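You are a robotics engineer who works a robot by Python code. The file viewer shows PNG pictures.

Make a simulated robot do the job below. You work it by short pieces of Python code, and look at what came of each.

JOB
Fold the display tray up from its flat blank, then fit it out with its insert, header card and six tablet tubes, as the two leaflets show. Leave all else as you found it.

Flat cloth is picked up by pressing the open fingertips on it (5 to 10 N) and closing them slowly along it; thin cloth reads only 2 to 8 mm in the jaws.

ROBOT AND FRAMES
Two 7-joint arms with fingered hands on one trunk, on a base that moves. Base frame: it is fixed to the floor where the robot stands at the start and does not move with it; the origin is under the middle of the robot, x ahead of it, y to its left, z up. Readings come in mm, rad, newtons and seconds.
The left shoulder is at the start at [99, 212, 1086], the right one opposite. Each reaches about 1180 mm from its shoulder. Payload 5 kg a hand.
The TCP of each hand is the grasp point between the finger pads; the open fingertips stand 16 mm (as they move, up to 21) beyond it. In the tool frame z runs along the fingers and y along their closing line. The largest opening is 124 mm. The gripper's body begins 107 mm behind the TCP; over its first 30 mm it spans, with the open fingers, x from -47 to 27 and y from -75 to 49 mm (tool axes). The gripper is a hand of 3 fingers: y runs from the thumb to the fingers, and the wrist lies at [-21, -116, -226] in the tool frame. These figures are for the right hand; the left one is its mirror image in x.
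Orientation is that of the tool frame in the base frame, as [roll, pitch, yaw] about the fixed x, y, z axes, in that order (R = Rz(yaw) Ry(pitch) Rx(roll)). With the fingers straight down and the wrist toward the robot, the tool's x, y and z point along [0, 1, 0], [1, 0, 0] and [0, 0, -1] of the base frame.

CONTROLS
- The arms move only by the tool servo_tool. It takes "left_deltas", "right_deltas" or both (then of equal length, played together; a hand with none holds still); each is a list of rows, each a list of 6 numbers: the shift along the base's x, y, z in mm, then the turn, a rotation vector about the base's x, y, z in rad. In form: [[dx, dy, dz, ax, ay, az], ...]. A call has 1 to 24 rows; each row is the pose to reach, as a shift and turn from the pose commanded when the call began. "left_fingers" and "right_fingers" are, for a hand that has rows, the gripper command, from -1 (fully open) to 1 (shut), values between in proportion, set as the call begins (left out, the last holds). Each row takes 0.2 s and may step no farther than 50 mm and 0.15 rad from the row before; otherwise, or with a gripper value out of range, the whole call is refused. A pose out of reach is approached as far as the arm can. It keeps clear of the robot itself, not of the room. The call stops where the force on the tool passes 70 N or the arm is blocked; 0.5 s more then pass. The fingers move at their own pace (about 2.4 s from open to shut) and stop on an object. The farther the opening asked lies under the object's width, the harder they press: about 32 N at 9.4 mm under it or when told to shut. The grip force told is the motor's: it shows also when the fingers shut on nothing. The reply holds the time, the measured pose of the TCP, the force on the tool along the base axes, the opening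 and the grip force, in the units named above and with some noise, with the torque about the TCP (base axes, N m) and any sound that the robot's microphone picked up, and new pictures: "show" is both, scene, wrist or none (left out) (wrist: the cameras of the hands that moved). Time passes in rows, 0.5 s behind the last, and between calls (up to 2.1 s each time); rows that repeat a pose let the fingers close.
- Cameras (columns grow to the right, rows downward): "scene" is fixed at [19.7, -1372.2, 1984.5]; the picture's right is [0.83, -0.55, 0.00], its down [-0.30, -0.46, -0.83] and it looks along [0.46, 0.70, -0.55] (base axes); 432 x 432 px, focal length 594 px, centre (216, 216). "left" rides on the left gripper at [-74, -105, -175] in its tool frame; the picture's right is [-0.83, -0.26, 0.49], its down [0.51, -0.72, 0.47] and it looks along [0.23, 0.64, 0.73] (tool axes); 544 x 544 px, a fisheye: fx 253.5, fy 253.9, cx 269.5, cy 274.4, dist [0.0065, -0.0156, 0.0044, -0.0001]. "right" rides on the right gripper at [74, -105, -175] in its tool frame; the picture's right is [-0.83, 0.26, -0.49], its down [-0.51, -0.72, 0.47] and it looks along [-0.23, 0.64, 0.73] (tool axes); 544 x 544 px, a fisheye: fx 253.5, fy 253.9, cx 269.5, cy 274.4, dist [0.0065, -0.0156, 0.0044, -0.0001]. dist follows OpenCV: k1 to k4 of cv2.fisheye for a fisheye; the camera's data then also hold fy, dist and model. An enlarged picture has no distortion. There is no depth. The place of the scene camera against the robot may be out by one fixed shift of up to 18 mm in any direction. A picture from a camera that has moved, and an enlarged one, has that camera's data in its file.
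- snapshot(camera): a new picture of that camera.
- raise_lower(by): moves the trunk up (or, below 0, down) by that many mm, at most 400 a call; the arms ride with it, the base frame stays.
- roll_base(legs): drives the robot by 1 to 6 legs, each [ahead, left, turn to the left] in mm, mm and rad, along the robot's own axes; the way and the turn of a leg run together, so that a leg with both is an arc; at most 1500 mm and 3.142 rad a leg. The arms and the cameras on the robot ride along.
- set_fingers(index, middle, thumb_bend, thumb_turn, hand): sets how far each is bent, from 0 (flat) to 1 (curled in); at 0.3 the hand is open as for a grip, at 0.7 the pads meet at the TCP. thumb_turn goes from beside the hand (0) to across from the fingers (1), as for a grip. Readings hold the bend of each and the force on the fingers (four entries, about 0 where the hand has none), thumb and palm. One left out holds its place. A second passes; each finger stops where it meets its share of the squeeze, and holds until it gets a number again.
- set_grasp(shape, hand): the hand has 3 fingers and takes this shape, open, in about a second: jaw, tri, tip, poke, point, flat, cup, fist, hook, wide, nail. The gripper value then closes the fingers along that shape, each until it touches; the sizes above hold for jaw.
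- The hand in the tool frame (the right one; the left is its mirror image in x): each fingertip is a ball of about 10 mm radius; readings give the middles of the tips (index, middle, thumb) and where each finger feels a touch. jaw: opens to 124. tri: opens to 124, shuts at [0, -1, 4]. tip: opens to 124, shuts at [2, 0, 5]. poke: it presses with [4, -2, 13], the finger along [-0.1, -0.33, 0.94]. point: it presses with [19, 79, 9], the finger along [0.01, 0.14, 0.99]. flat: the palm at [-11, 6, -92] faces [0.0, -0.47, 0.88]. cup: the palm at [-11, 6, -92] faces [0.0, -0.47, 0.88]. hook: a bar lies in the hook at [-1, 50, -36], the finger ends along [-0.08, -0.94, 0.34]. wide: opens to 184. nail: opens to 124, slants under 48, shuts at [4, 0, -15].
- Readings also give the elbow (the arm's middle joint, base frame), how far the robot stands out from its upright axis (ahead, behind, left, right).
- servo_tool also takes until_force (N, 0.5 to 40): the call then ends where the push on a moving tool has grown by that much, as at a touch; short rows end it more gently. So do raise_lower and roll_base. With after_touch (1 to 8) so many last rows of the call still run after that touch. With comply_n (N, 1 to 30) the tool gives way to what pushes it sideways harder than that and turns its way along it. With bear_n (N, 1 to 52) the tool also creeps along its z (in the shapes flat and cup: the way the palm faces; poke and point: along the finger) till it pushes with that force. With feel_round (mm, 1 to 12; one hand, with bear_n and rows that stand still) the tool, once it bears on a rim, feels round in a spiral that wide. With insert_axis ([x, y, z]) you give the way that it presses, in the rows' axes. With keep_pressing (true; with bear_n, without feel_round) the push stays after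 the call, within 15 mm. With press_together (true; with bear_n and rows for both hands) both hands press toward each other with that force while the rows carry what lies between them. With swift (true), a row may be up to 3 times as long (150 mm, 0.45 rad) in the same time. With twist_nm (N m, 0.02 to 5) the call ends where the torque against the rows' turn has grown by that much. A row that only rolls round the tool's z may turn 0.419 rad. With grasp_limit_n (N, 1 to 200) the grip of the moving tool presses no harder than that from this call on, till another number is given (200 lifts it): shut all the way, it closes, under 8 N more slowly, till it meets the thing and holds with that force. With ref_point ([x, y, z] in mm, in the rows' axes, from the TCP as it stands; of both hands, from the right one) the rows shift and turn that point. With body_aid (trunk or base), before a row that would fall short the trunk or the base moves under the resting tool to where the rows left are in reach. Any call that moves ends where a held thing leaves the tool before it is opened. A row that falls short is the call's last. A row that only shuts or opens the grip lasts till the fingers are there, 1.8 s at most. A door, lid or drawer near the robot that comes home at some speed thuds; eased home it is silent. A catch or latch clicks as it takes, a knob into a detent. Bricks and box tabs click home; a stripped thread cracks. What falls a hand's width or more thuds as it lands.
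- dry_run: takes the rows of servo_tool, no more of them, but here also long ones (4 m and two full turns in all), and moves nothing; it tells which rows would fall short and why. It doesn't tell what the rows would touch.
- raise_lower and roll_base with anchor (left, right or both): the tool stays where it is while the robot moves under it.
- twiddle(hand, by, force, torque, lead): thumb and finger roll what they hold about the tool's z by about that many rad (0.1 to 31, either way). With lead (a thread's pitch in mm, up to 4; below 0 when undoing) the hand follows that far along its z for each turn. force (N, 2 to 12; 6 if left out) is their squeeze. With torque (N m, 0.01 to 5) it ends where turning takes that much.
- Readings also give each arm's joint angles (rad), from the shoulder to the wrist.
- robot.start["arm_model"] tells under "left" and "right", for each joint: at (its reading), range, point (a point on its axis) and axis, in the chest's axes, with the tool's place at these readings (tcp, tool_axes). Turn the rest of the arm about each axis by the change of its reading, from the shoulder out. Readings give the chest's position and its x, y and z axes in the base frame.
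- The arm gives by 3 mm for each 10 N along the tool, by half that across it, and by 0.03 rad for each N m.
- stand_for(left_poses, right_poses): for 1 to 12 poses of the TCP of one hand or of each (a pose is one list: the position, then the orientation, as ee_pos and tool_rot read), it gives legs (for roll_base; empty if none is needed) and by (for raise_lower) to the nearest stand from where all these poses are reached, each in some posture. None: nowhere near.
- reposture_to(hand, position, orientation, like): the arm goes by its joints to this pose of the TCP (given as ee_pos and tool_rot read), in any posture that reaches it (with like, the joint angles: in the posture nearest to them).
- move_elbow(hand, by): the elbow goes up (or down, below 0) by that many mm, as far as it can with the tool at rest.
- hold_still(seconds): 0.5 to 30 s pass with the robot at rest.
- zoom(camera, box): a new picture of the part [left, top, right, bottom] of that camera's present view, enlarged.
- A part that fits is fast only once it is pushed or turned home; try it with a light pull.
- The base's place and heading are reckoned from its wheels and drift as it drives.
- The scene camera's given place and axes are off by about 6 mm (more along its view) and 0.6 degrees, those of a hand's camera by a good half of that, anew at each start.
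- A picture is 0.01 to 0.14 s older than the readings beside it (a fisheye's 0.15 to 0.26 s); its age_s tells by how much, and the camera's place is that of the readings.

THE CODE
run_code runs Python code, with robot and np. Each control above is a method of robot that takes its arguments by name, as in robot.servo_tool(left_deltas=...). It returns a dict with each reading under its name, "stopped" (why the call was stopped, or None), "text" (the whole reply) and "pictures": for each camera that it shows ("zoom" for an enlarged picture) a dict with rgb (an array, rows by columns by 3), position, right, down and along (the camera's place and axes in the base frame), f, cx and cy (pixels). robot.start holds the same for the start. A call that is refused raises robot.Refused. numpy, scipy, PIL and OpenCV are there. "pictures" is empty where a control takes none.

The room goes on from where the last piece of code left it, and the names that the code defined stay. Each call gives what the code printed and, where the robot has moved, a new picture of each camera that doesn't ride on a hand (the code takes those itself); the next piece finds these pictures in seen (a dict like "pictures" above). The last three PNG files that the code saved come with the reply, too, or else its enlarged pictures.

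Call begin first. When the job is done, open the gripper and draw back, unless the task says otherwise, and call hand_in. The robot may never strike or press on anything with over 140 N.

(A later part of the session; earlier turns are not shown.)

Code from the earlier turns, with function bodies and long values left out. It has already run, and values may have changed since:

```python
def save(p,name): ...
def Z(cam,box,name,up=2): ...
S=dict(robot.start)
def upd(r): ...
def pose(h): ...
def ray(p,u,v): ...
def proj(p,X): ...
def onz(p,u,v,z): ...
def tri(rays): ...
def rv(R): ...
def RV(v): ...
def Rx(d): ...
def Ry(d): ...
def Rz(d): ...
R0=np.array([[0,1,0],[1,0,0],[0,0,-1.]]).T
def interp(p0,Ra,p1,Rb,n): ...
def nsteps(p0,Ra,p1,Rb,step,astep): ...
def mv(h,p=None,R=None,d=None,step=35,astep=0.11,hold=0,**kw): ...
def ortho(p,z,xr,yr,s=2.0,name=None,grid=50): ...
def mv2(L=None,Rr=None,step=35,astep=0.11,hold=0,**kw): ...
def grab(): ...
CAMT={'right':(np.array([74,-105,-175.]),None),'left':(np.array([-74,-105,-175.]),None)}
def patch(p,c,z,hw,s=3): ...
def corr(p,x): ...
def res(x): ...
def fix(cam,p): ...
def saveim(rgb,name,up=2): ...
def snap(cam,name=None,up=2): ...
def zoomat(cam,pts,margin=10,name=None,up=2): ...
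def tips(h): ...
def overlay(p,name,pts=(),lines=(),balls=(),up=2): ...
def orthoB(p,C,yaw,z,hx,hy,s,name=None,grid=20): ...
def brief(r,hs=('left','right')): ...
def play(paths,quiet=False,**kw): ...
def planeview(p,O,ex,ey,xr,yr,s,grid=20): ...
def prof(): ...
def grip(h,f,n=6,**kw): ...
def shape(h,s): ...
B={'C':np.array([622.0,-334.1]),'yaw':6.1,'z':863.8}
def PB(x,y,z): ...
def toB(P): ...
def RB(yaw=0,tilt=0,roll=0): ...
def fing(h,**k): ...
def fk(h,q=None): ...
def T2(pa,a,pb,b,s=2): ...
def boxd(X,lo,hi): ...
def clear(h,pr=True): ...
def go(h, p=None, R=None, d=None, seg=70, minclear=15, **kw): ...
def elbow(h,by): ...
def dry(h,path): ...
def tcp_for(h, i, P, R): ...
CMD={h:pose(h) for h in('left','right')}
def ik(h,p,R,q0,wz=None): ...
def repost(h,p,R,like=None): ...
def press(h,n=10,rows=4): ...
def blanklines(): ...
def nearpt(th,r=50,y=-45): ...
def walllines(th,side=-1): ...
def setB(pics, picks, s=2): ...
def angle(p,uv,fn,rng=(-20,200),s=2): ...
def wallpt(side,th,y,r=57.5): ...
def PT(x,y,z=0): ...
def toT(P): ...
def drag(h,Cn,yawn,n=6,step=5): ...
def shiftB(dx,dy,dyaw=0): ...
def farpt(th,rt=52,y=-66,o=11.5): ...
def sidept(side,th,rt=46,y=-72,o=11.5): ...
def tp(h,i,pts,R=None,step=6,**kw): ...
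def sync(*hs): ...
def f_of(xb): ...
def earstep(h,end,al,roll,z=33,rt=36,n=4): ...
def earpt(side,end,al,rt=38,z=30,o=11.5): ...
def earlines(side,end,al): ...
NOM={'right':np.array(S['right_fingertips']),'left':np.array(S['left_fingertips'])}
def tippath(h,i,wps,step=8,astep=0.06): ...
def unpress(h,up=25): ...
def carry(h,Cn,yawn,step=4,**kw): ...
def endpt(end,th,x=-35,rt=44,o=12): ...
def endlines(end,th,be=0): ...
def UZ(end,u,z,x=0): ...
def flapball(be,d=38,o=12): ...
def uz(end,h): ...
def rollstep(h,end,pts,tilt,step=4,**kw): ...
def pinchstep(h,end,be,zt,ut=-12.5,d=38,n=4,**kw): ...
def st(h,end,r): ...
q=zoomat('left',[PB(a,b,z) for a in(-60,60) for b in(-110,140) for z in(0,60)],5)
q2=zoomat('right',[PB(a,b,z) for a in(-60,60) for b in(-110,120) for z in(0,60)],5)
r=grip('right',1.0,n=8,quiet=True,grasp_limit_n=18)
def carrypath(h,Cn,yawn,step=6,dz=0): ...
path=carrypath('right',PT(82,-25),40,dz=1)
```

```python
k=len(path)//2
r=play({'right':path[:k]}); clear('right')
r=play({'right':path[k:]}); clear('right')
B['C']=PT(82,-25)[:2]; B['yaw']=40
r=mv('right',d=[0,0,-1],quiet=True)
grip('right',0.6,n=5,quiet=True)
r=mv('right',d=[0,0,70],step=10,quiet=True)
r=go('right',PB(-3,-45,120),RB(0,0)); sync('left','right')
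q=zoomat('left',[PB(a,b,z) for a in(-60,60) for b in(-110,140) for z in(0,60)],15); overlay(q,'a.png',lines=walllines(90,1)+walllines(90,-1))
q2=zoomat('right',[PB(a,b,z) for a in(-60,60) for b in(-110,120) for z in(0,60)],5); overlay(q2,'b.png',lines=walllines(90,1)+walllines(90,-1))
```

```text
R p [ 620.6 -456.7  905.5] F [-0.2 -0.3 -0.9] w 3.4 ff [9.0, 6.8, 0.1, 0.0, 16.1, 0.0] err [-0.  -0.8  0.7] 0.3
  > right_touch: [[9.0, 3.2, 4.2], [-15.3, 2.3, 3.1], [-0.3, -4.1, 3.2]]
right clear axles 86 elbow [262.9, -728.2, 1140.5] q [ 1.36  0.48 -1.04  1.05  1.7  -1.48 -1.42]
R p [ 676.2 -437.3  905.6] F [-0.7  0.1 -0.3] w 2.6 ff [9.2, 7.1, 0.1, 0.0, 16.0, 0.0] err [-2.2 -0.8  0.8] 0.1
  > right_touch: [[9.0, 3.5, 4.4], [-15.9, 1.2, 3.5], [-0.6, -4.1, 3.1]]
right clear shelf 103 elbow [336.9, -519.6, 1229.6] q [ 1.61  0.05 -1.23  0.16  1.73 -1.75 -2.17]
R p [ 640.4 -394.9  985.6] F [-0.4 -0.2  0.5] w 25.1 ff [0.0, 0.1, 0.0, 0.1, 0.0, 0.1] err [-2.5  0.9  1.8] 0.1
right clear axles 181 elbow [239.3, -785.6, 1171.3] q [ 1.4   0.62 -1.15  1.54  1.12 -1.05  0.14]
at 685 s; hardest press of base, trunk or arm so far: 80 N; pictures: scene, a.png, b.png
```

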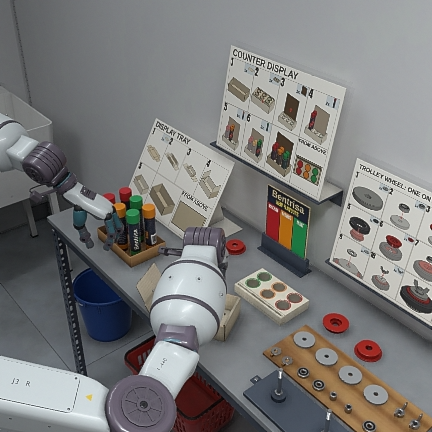

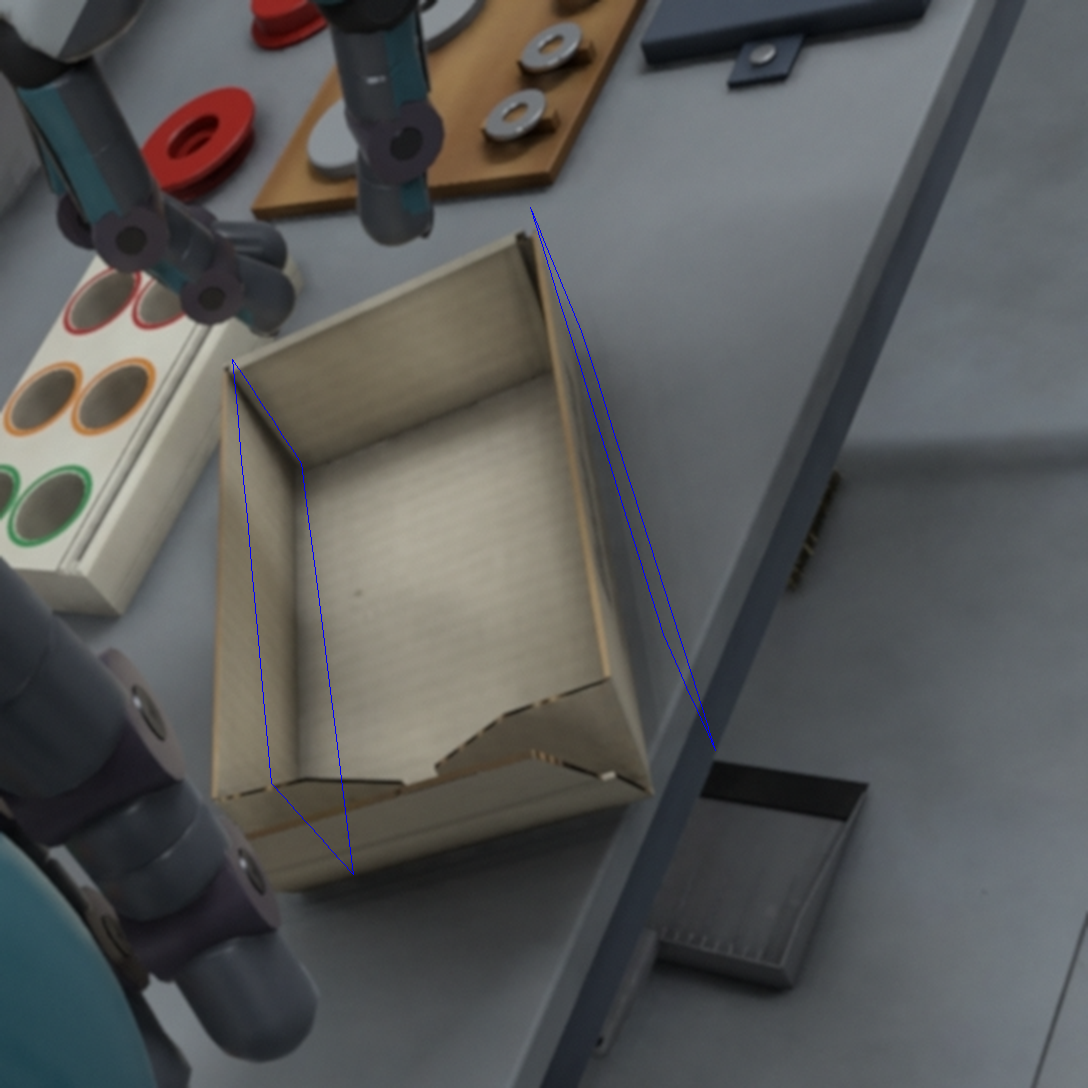

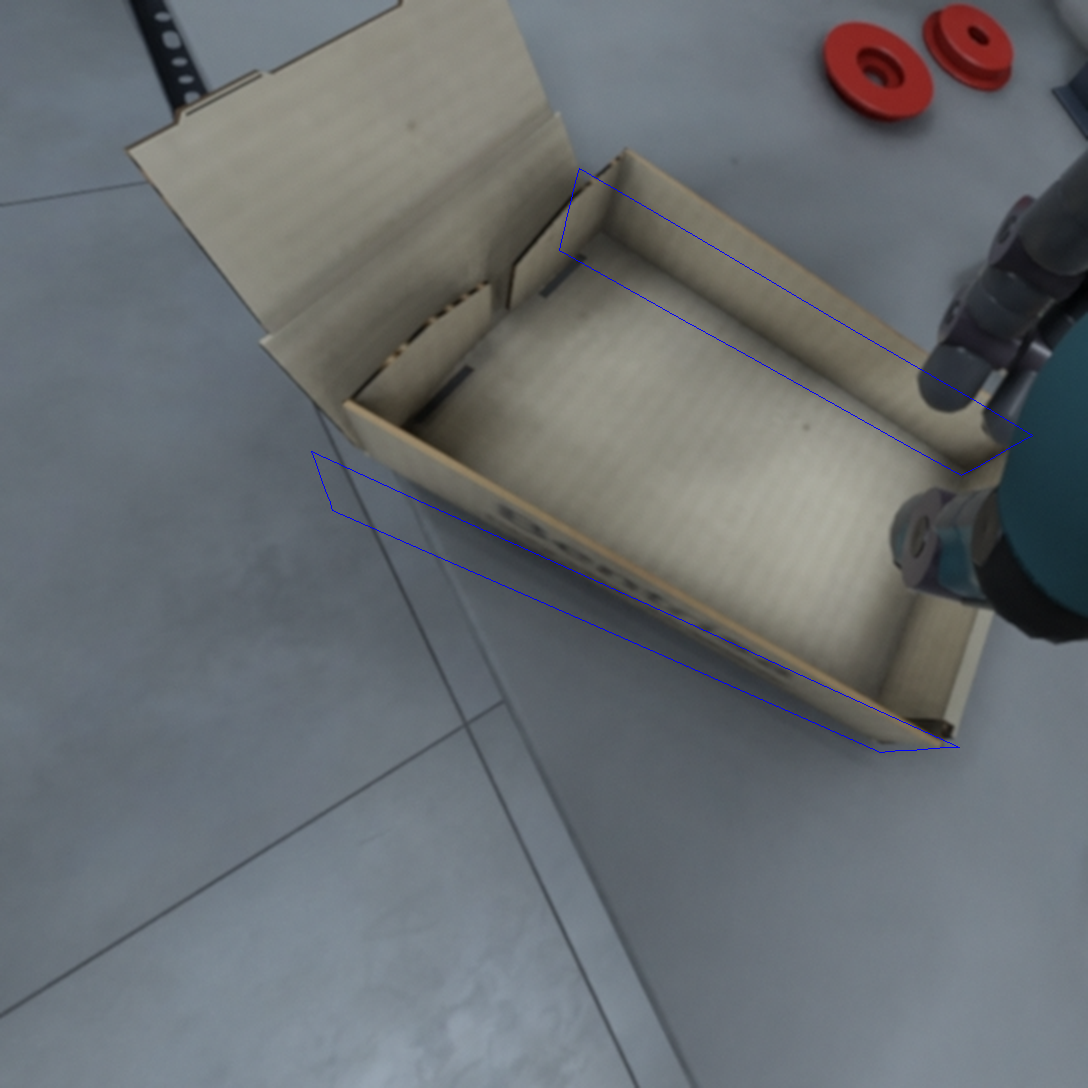

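```python
setB([q,q2],[(0,(216,797),(59.5,99.5,57.5)),(0,(608,677),(-62,99.5,57.5)),(0,(226,368),(59.5,-99.5,57.5)),(0,(533,234),(-62,-99.5,57.5)),(1,(626,150),(59.5,99.5,57.5)),(1,(347,403),(-62,99.5,57.5)),(1,(564,277),(31.2,96.7,0)),(1,(470,370),(-19,96.7,0))])
print(toT(PB(0,0,0)))
r=go('right',PB(-3,-50,80),RB(0,0),step=12)
r=mv('right',PB(-3,-50,17),step=5,quiet=True); press('right',16)
grip('left',0.3,n=5,quiet=True); NOM['left']=np.array(S['left_fingertips']); print(NOM['left'])
R=RB(-90,28)
r=go('left',tcp_for('left',0,UZ(1,-75,140,-9),R),R); sync('left')
q=zoomat('left',[PB(a,b,z) for a in(-60,60) for b in(40,170) for z in(0,120)],5); overlay(q,'a.png',lines=endlines(1,65)+walllines(90,1)+walllines(90,-1),balls=tips('left'))
q2=zoomat('right',[PB(a,b,z) for a in(-60,60) for b in(70,130) for z in(0,100)],0); overlay(q2,'b.png',lines=endlines(1,65)+walllines(90,1)+walllines(90,-1))
```

```text
B {'C': array([ 624.99, -351.73]), 'yaw': np.float64(35.81525935728858), 'z': 863.8} res [ -3.  -4.   1.  -9.  -6.  -8.  -3. -16.  -4.  -7.  -3.  -8.  -5.  -4.  -4.  -4.]
[ 91.53 -18.39   0.  ]
R p [ 653.9 -394.2  944.4] F [-0.1  0.3  0. ] w 25.1 ff [0.1, 0.0, 0.1, 0.0, 0.2, 0.1] err [ 2.1 -0.2  0.6] 0.6
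right clear axles 155 elbow [243.6, -774.7, 1154.5] q [ 1.38  0.6  -1.18  1.49  1.06 -1.    0.2 ]
R p [ 651.4 -394.3  877.6] F [-1.  -1.7 18.2] w 25.5 ff [2.8, 2.5, 0.1, 0.0, 12.1, 0.0] err [-0.4 -0.3 -3.2] 0.5
  > left_mean force: [0.05, 0.08, 0.13]
  > right_mean force: [-0.66, -1.09, 12.53]
  > right_still pressing with: 16
  > right_touch: [[12.9, 22.2, 16.1], [-12.4, 19.7, 16.6], [4.8, -27.6, 16.1]]
[[ -9.7  31.6   4.5]
 [ 14.6  31.    5. ]
 [  0.2 -32.3   4.1]]
L p [ 503.9 -184.2  990.6] F [-0.3 -0.2 -0.2] w 42.1 ff [0.0, 0.0, 0.1, 0.0, 0.1, 0.0] err [-1.1  0.1 -2.3] 0.2
  > right_still pressing with: 16
  > right_touch: [[12.4, 18.5, 16.0], -, [5.0, -24.2, 16.1]]
left clear tube3 123 elbow [144.8, 283.5, 1355.6] q [ 2.02  1.02 -2.23  1.94  1.24  0.08  0.21]
at 697 s; hardest press of base, trunk or arm so far: 80 N; pictures: scene, a.png, b.png
```

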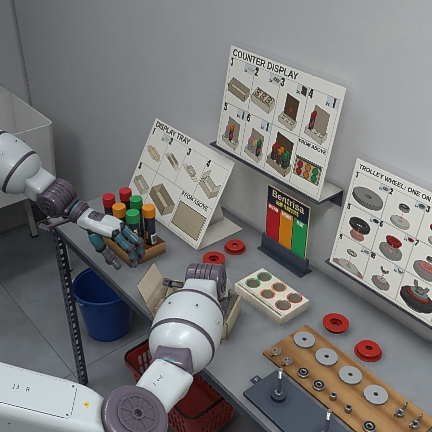

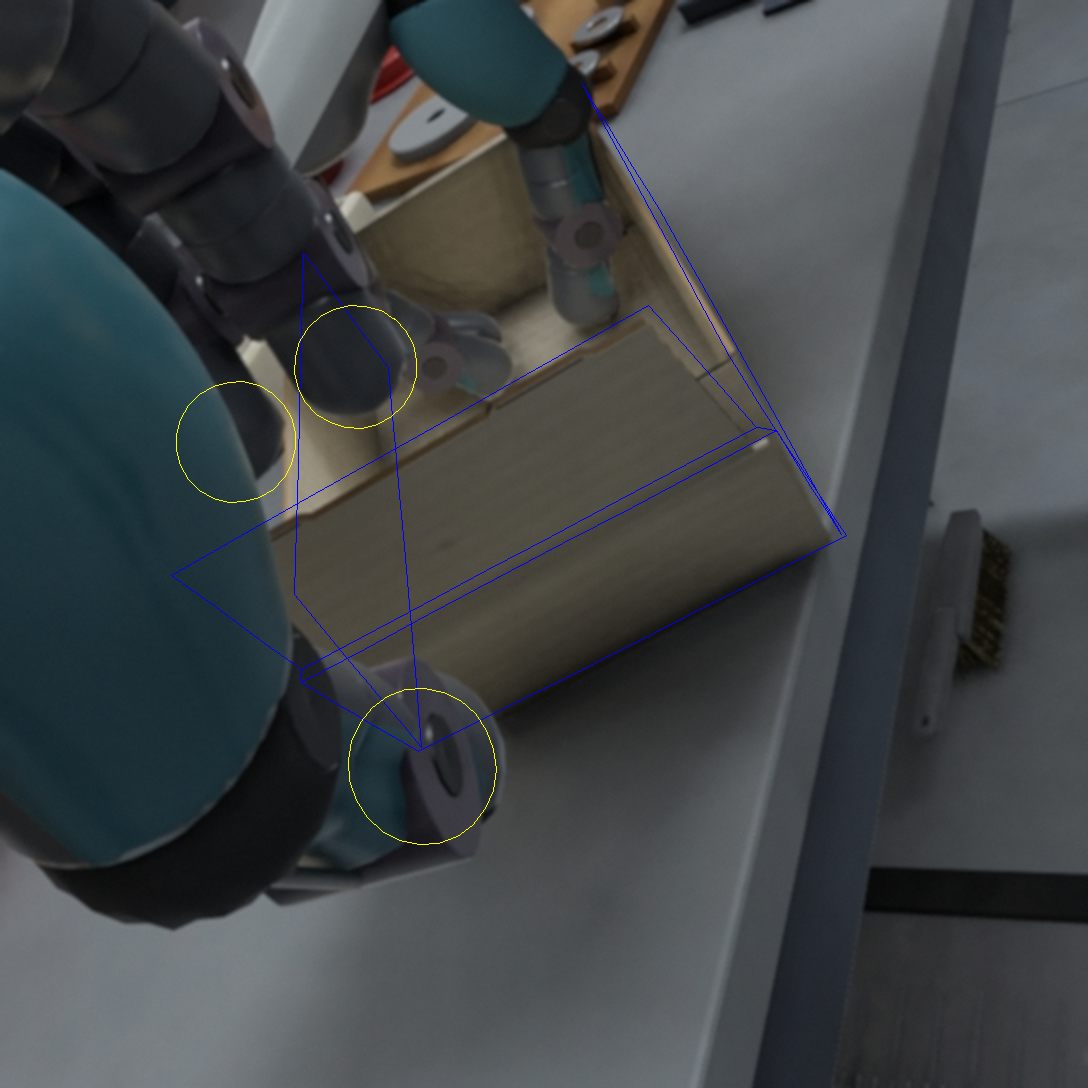

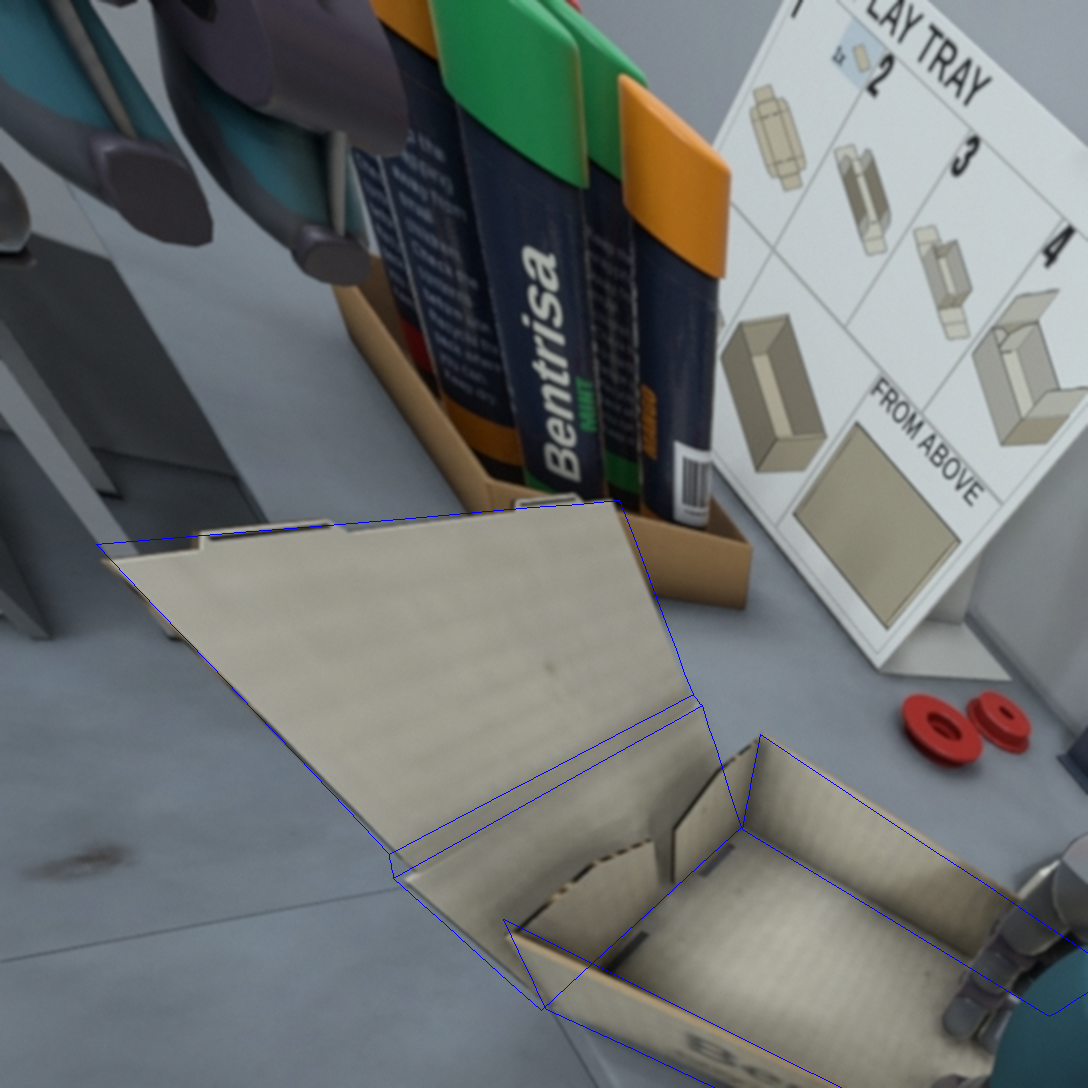

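```python
shiftB(1,0,0)
elbow('left',-130)
rollstep('left',1,[(-72,88)],28,step=8); clear('left')
rollstep('left',1,[(-48,93),(-25,98),(-13,99)],28); clear('left')
rollstep('left',1,[flapball(b) for b in(15,30,45)],28)
rollstep('left',1,[flapball(b) for b in(60,70,80)],28); clear('left')
q2=zoomat('right',[PB(a,b,z) for a in(-60,60) for b in(50,130) for z in(0,80)],0); overlay(q2,'b.png',lines=endlines(1,90,80),balls=tips('left'))
q=zoomat('left',[PB(a,b,z) for a in(-60,60) for b in(30,130) for z in(0,80)],5); overlay(q,'c.png',lines=endlines(1,90,80),balls=tips('left'))
```

```text
B [ 625.8  -351.15] 35.81525935728858 T [ 92.4  -17.89   0.  ]
L p [ 504.  -184.3  990.7] F [-0.1  0.3 -0.1] w 42.1 ff [0.1, 0.0, 0.0, 0.0, 0.0, 0.1] err [-1.  -0.  -2.2] 0.2
  > left hand out of reach, approached as far as the arm can: row 1
  > right_still pressing with: 16
  > right_touch: [[13.2, 20.7, 16.0], -, [4.7, -24.9, 15.7]]
left clear tube3 123 elbow [129.6, 290.6, 1320.2] q [ 1.86  1.06 -2.02  1.94 -0.73  0.04  2.12]
[[-71.5, 89.1, -8.5], [-71.9, 88.4, 15.8], [-128.2, 59.4, 1.3]] F [0.  0.2 0.9] [0.0, 0.0, 0.0, 0.0, 0.1, 0.1] 42.1
  > right_still pressing with: 16
  > right_touch: [[14.0, 19.6, 15.8], -, [4.9, -24.8, 16.0]]
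left clear tube3 107 elbow [130.2, 291.2, 1274.9] q [ 1.67  1.04 -1.89  1.88 -0.74  0.03  2.04]
[[-12.1, 98.6, -7.6], [-12.5, 97.9, 16.7], [-68.8, 68.9, 2.1]] F [-0.4  0.   0.3] [0.0, 0.2, 0.1, 0.0, 0.1, 0.0] 42.1
  > right_still pressing with: 16
  > right_touch: [[13.8, 20.4, 15.9], -, [5.4, -25.0, 16.6]]
left clear tube4 93 elbow [187.1, 250.6, 1292.2] q [ 1.77  0.92 -1.98  1.82 -0.67 -0.02  2.07]
[[20.7, 96.1, -6.6], [22.4, 97.4, 15.6], [-34.6, 67.6, 1.3]] F [0.4 2.2 0.9] [1.4, 0.0, 0.0, 0.1, 0.1, 0.0] 41.7
  > left_touch: [[-13.7, 31.9, 17.0], -, -]
  > right_still pressing with: 16
  > right_touch: [[14.4, 20.1, 15.9], -, [4.7, -25.4, 16.2]]
[[41.9, 79.6, -8.6], [42.0, 79.5, 16.7], [-15.0, 50.0, 0.4]] F [0.  1.1 0.7] [0.0, 1.1, 0.0, 0.0, 0.0, 0.1] 42.4
  > left_touch: [-, [12.1, 28.5, 16.1], -]
  > right_still pressing with: 16
  > right_touch: [[13.6, 20.6, 16.5], -, [5.3, -25.0, 15.9]]
left clear tube4 87 elbow [221.1, 213.1, 1277.2] q [ 1.72  0.8  -1.95  1.72 -0.65 -0.04  2.06]
at 710 s; hardest press of base, trunk or arm so far: 80 N; pictures: scene, b.png, c.png
```

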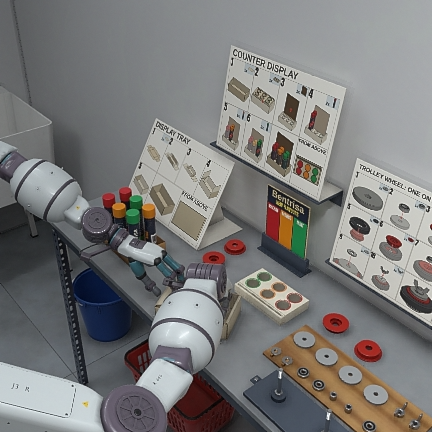

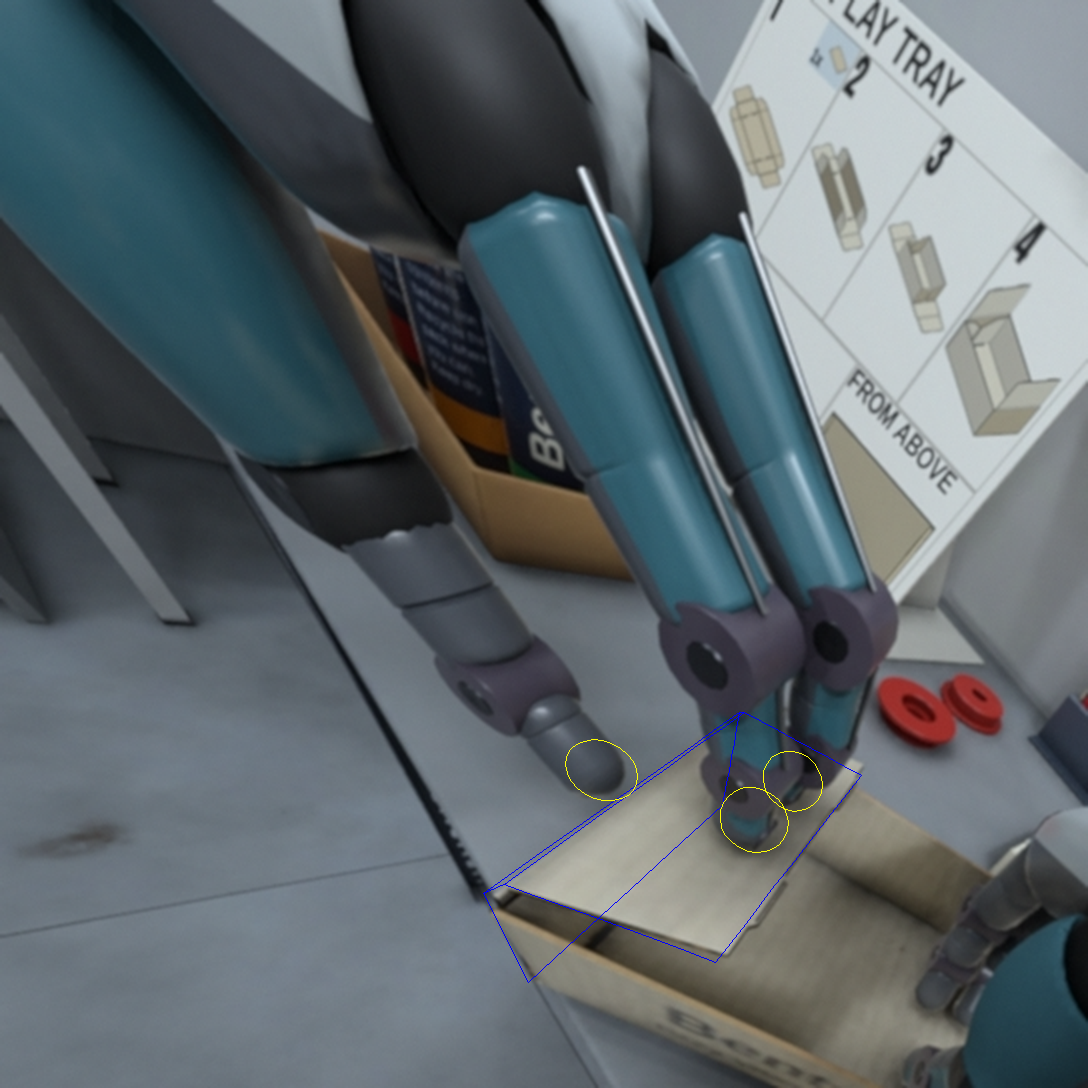

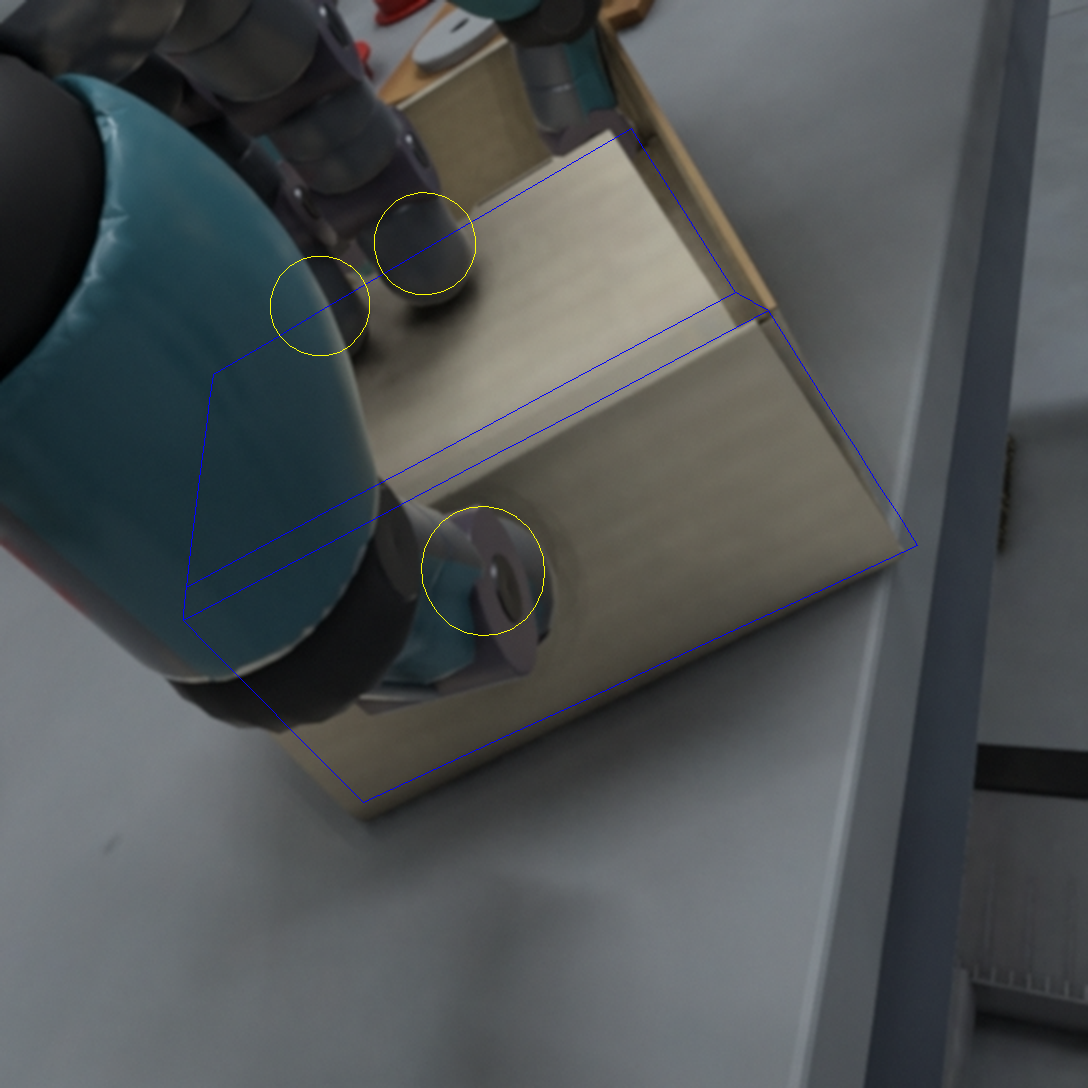

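```python
for be,zt in[(92,42),(105,37),(120,33),(135,30),(148,28)]:
    r=pinchstep('left',1,be,zt,ut=-12.5,d=37,grasp_limit_n=10)
    if max(S['left_finger forces'])>7 or r['short']: break
clear('left')
q2=zoomat('right',[PB(a,b,z) for a in(-60,60) for b in(60,110) for z in(0,60)],0); overlay(q2,'b.png',balls=tips('left'))
```

```text
92 0.34 [[42.9, 69.7], [43.8, 69.5], [-12.7, 42.6]] F [ 0.  -0.5 -0.4] [0.0, 0.9, 0.0, 0.1, 0.1, 0.0] 40.0
105 0.35 [[44.5, 59.4], [44.1, 60.7], [-12.8, 36.3]] F [0.8 0.2 0.4] [0.1, 0.8, 0.0, 0.1, 0.0, 0.0] 40.9
120 0.39 [[43.2, 48.7], [43.4, 48.1], [-12.3, 32.6]] F [-0.  -0.9  0.4] [0.0, 0.9, 0.1, 0.0, 0.1, 0.0] 35.9
135 0.47 [[41.4, 40.2], [41.0, 40.2], [-5.0, 32.5]] F [0.4 0.2 0.8] [1.1, 0.3, 0.1, 0.1, 1.4, 0.0] 31.0
148 0.55 [[35.7, 32.2], [35.6, 32.3], [-9.5, 29.2]] F [-0.2 -0.7  1.4] [0.4, 0.6, 0.1, 0.0, 0.1, 0.1] 27.9
left clear tube4 108 elbow [304.1, 70.2, 1427.1] q [ 2.13  0.44 -2.53  1.64 -0.34 -0.01  2.2 ]
at 717 s; hardest press of base, trunk or arm so far: 80 N; pictures: scene, b.png
```

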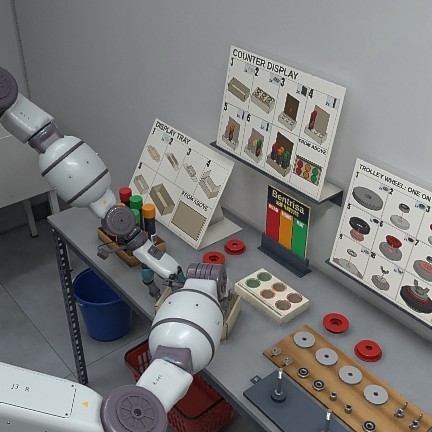

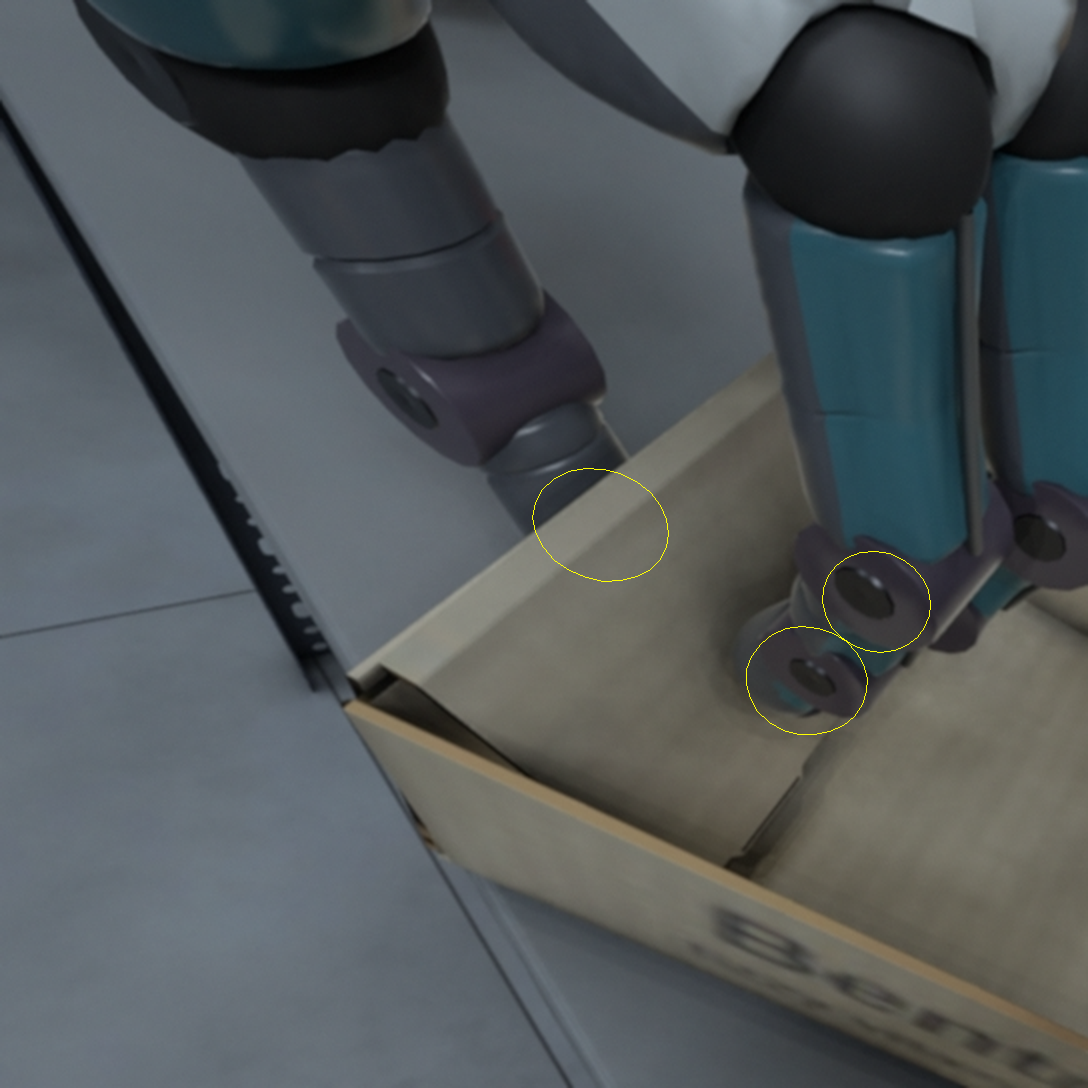

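```python
r=pinchstep('left',1,158,27,ut=-11.5,d=37)
for u_,f in[(5.5,0.78),(3,0.9),(2,1.0)]:
    R=RB(-90,0); r=mv('left',UZ(1,u_,31,-2),R,step=1.5,astep=0.02,hold=2,quiet=True,left_fingers=f); st('left',1,r)
for lim in(16,24,30):
    r=grip('left',1.0,n=6,quiet=True,grasp_limit_n=lim); st('left',1,r)
    if S['left_ft_force'][2]>2: r=mv('left',d=[0,0,1.5],quiet=True); st('left',1,r)
q2=zoomat('right',[PB(a,b,z) for a in(-60,60) for b in(70,110) for z in(0,60)],0); overlay(q2,'b.png')
```

```text
158 0.65 [[27.8, 27.1], [28.0, 27.9], [-8.1, 27.9]] F [0.9 1.8 1. ] [1.4, 0.4, 0.0, 0.1, 4.0, 0.0] 22.9
[[24.2, 26.4], [24.3, 26.6], [-8.4, 28.2]] F [ 1.2 -2.   1.8] [4.7, 2.9, 0.1, 0.1, 5.1, 0.0] 17.8 10.0
[[23.0, 27.7], [23.1, 27.9], [-7.2, 29.3]] F [-0.5 -3.3  2.1] [5.2, 3.2, 0.0, 0.0, 4.7, 0.0] 16.6 10.2
[[22.4, 27.8], [22.6, 26.8], [-7.8, 29.5]] F [ 0.7 -6.3  1. ] [5.5, 4.4, 0.0, 0.1, 3.9, 0.0] 16.5 9.4
[[22.1, 27.9], [22.7, 28.3], [-7.5, 29.6]] F [ 0.1 -6.4  0.9] [9.2, 5.6, 0.0, 0.0, 9.1, 0.0] 16.2 16.5
[[13.8, 29.1], [14.2, 29.0], [-8.0, 30.4]] F [-1.7  0.2  1. ] [11.1, 6.3, 0.1, 0.1, 17.5, 0.0] 9.3 23.9
[[13.5, 29.3], [14.3, 30.1], [-7.5, 31.4]] F [-1.3  0.1  1.5] [16.4, 8.8, 0.1, 0.0, 25.5, 0.1] 7.3 30.1
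at 726 s; hardest press of base, trunk or arm so far: 80 N; pictures: scene, b.png
```

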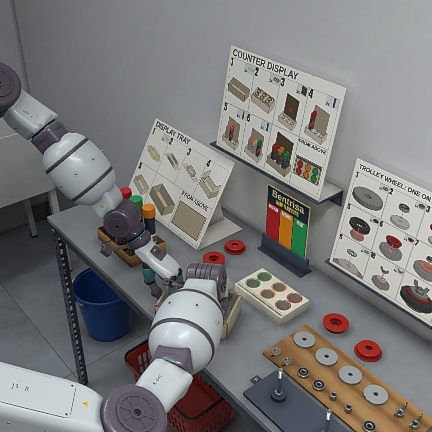

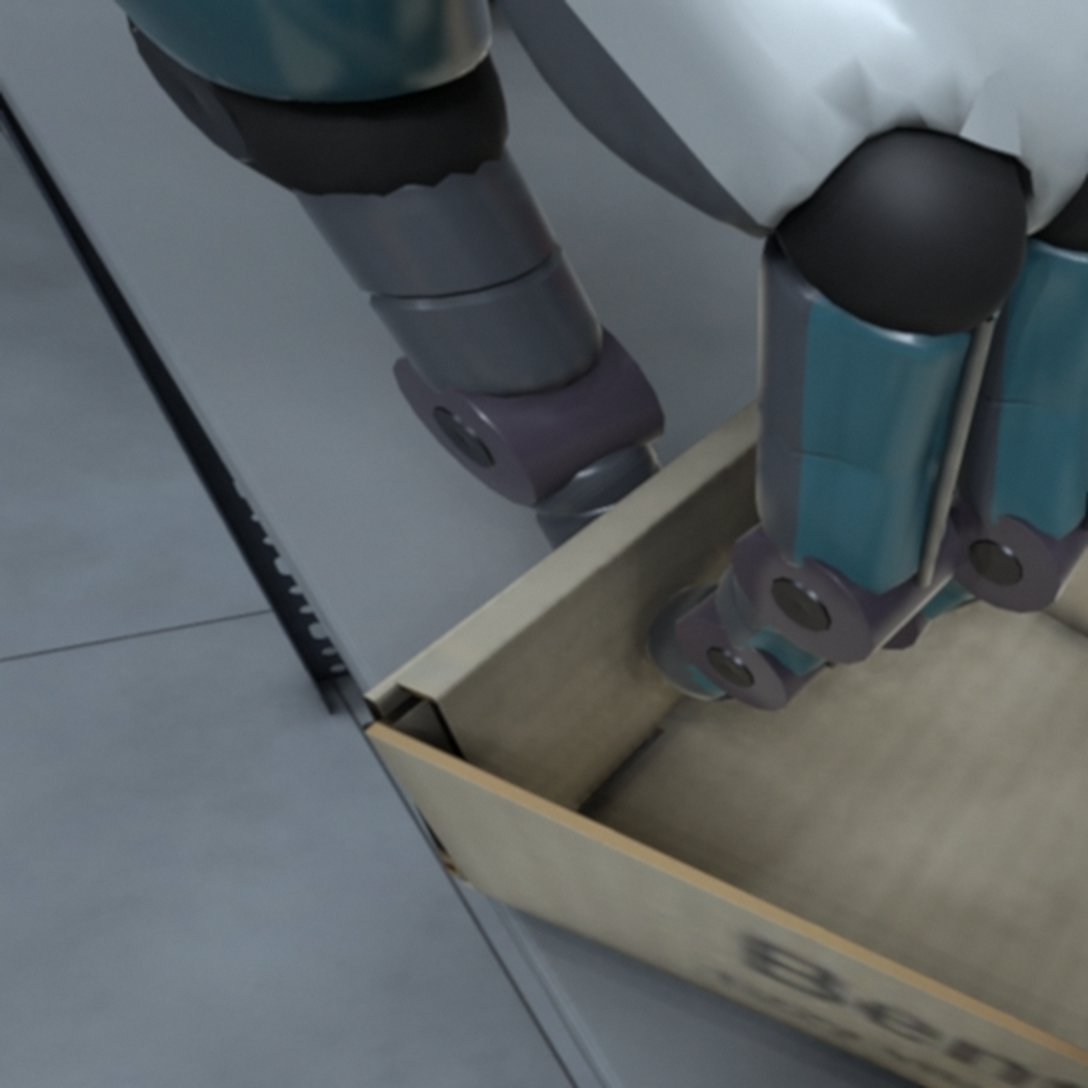

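```python
r=grip('left',1.0,n=3,quiet=True,grasp_limit_n=14); st('left',1,r)
r=mv('left',d=[0,0,-2],step=1,hold=2,quiet=True); st('left',1,r)
r=mv('left',d=[0,0,2.5],step=1,hold=1,quiet=True); st('left',1,r)
r=grip('left',0.55,n=6,quiet=True); st('left',1,r)
r=mv('left',d=[0,0,70],step=10,quiet=True)
r=go('left',PB(0,190,140),RB(-80,0))
q2=zoomat('right',[PB(a,b,z) for a in(-50,55) for b in(90,100) for z in(0,25)],0); overlay(q2,'a.png')
unpress('right',25)
r=go('right',PB(-3,-50,130),step=12); sync('left','right')
q=zoomat('left',[PB(a,b,z) for a in(-60,60) for b in(-110,110) for z in(0,60)],8); overlay(q,'b.png',lines=walllines(90,1)+walllines(90,-1))
q2=zoomat('right',[PB(a,b,z) for a in(-60,60) for b in(-110,110) for z in(0,60)],5); overlay(q2,'c.png')
```

```text
[[14.3, 28.6], [14.3, 29.3], [-7.4, 30.2]] F [-0.6  0.5  2.4] [6.8, 5.0, 0.0, 0.0, 11.5, 0.0] 7.4 14.4
[[14.4, 28.1], [14.5, 28.9], [-7.3, 30.5]] F [-0.6 -0.9  5.8] [6.8, 5.0, 0.0, 0.0, 11.7, 0.0] 8.1 14.0
[[14.4, 28.4], [14.4, 29.1], [-7.3, 30.8]] F [-0.7 -1.2  2.7] [6.7, 5.0, 0.1, 0.0, 11.1, 0.0] 8.1 13.6
[[26.0, 27.0], [26.1, 27.0], [-22.2, 27.6]] F [-0.2 -0.2 -0.5] [0.0, 0.0, 0.1, 0.0, 0.1, 0.1] 27.4 0.0
L p [ 557.  -253.5  976.5] F [ 0.4 -0.4  0.6] w 27.4 ff [0.1, 0.1, 0.0, 0.0, 0.0, 0.1] err [ 16.6 -18.9  -8. ] 3.3
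  > left hand out of reach, approached as far as the arm can: row 2 (row 2: joint 3, 7 at its end (1 is at the shoulder); short by 26.0 mm and 0.052 rad)
  > right_still pressing with: 16
  > right_touch: [[13.5, 20.0, 15.5], -, [3.9, -24.1, 16.1]]
left clear tube4 138 elbow [278.2, 85.0, 1501.1] q [ 2.31  0.46 -2.57  1.73 -1.03  0.14  3.  ]
Traceback (most recent call last):
  File "code85", line 7, in <module>
    r=go('left',PB(0,190,140),RB(-80,0))
  File "code18", line 26, in go
    clear(h); raise RuntimeError('go aborted')
              ^^^^^^^^^^^^^^^^^^^^^^^^^^^^^^^^
RuntimeError: go aborted
at 735 s; hardest press of base, trunk or arm so far: 80 N; pictures: scene
```

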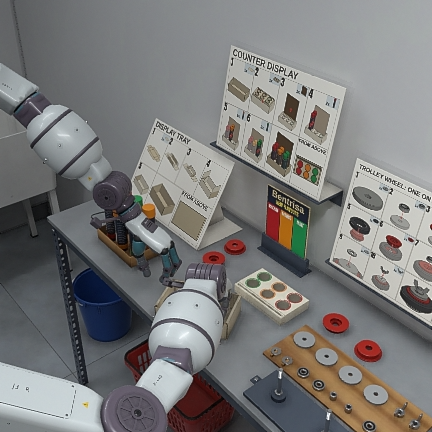

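```python
def checkpath(h,q1,n=7):
    q0=np.array(S[h+'_joint angles'])
    for t in np.linspace(0,1,n):
        P,tt,Rm,_=fk(h,q0*(1-t)+np.array(q1)*t); print('elb',P[3].round(),'wr',P[5].round(),'tcp',tt.round(),'cam',(tt+Rm@CAMT[h][0]).round())
pt=np.array([500,-190,1060.]); Rt=Rz(-40)@R0
qq,e=ik('left',pt,Rt,np.array([1.9,0.8,-1.9,1.8,1.5,-0.7,0.2])); print(qq,e); checkpath('left',qq)
```

```text
[ 2.    0.94 -1.86  1.99  1.29 -0.79  0.49] 0.016357980047469037
elb [ 274.   84. 1500.] wr [ 503. -148. 1200.] tcp [ 556. -253.  975.] cam [ 434. -215. 1150.]
elb [ 267.  116. 1475.] wr [ 488. -154. 1202.] tcp [ 562. -307. 1013.] cam [ 424. -231. 1162.]
elb [ 256.  146. 1451.] wr [ 475. -155. 1211.] tcp [ 585. -321. 1052.] cam [ 423. -243. 1174.]
elb [ 241.  176. 1427.] wr [ 463. -149. 1225.] tcp [ 604. -299. 1074.] cam [ 426. -244. 1186.]
elb [ 223.  205. 1406.] wr [ 451. -138. 1243.] tcp [ 600. -258. 1075.] cam [ 423. -233. 1198.]
elb [ 201.  232. 1386.] wr [ 438. -121. 1263.] tcp [ 565. -218. 1065.] cam [ 406. -211. 1212.]
elb [ 175.  257. 1369.] wr [ 425.  -99. 1286.] tcp [ 500. -190. 1060.] cam [ 372. -179. 1235.]
at 735 s; hardest press of base, trunk or arm so far: 80 N; pictures: none, as the robot has not moved
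```

```python
q2=zoomat('right',[PB(a,b,z) for a in(-50,55) for b in(90,100) for z in(0,25)],0); overlay(q2,'a.png')
unpress('right',25)
r=go('right',PB(-3,-50,110),step=12)
r=go('right',[620,-560,1050],Rz(35)@R0)
repost('left',pt,Rt,qq); sync('left','right')
q=zoomat('left',[PB(a,b,z) for a in(-60,60) for b in(-110,110) for z in(0,60)],8); overlay(q,'b.png',lines=walllines(90,1)+walllines(90,-1))
q2=zoomat('right',[PB(a,b,z) for a in(-60,60) for b in(-110,110) for z in(0,60)],5); overlay(q2,'c.png')
```

```text
R p [ 653.5 -395.1  886. ] F [1.2 0.5 0.8] w 24.3 ff [0.0, 0.1, 0.0, 0.0, 0.0, 0.0] err [  1.9  -0.4 -16.1] 0.1
STOPPED stopped in row 5 (right hand): the held thing left the tool; the commanded pose is now the measured one
  > stopped in row 5 (right hand): the held thing left the tool; the commanded pose is now the measured one
R p [ 651.7 -393.8  972.6] F [0.1 0.6 0.1] w 24.3 ff [0.0, 0.0, 0.1, 0.1, 0.1, 0.0] err [-0.9 -0.4 -1.2] 0.1
right clear axles 174 elbow [242.1, -776.9, 1164.9] q [ 1.4   0.6  -1.16  1.51  1.06 -1.04  0.22]
R p [ 616.6 -562.  1047.7] F [-1.   0.5 -0.6] w 24.3 ff [0.0, 0.0, 0.0, 0.0, 0.0, 0.0] err [-3.4 -2.  -2.3] 0.4
right clear axles 206 elbow [168.0, -883.0, 1205.8] q [ 1.4   0.89 -1.05  1.64  1.27 -1.1   0.04]
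L p [ 499.9 -190.  1059.1] F [ 0.1 -0.3 -0.2] w 27.4 ff [0.0, 0.0, 0.1, 0.1, 0.0, 0.1] err [-0.1  0.  -0.9] 0.3
left clear tube4 206 elbow [173.4, 259.9, 1354.2] q [ 1.94  0.95 -1.79  2.    1.26 -0.82  0.48]
at 748 s; hardest press of base, trunk or arm so far: 80 N; pictures: scene, a.png, b.png, c.png
```

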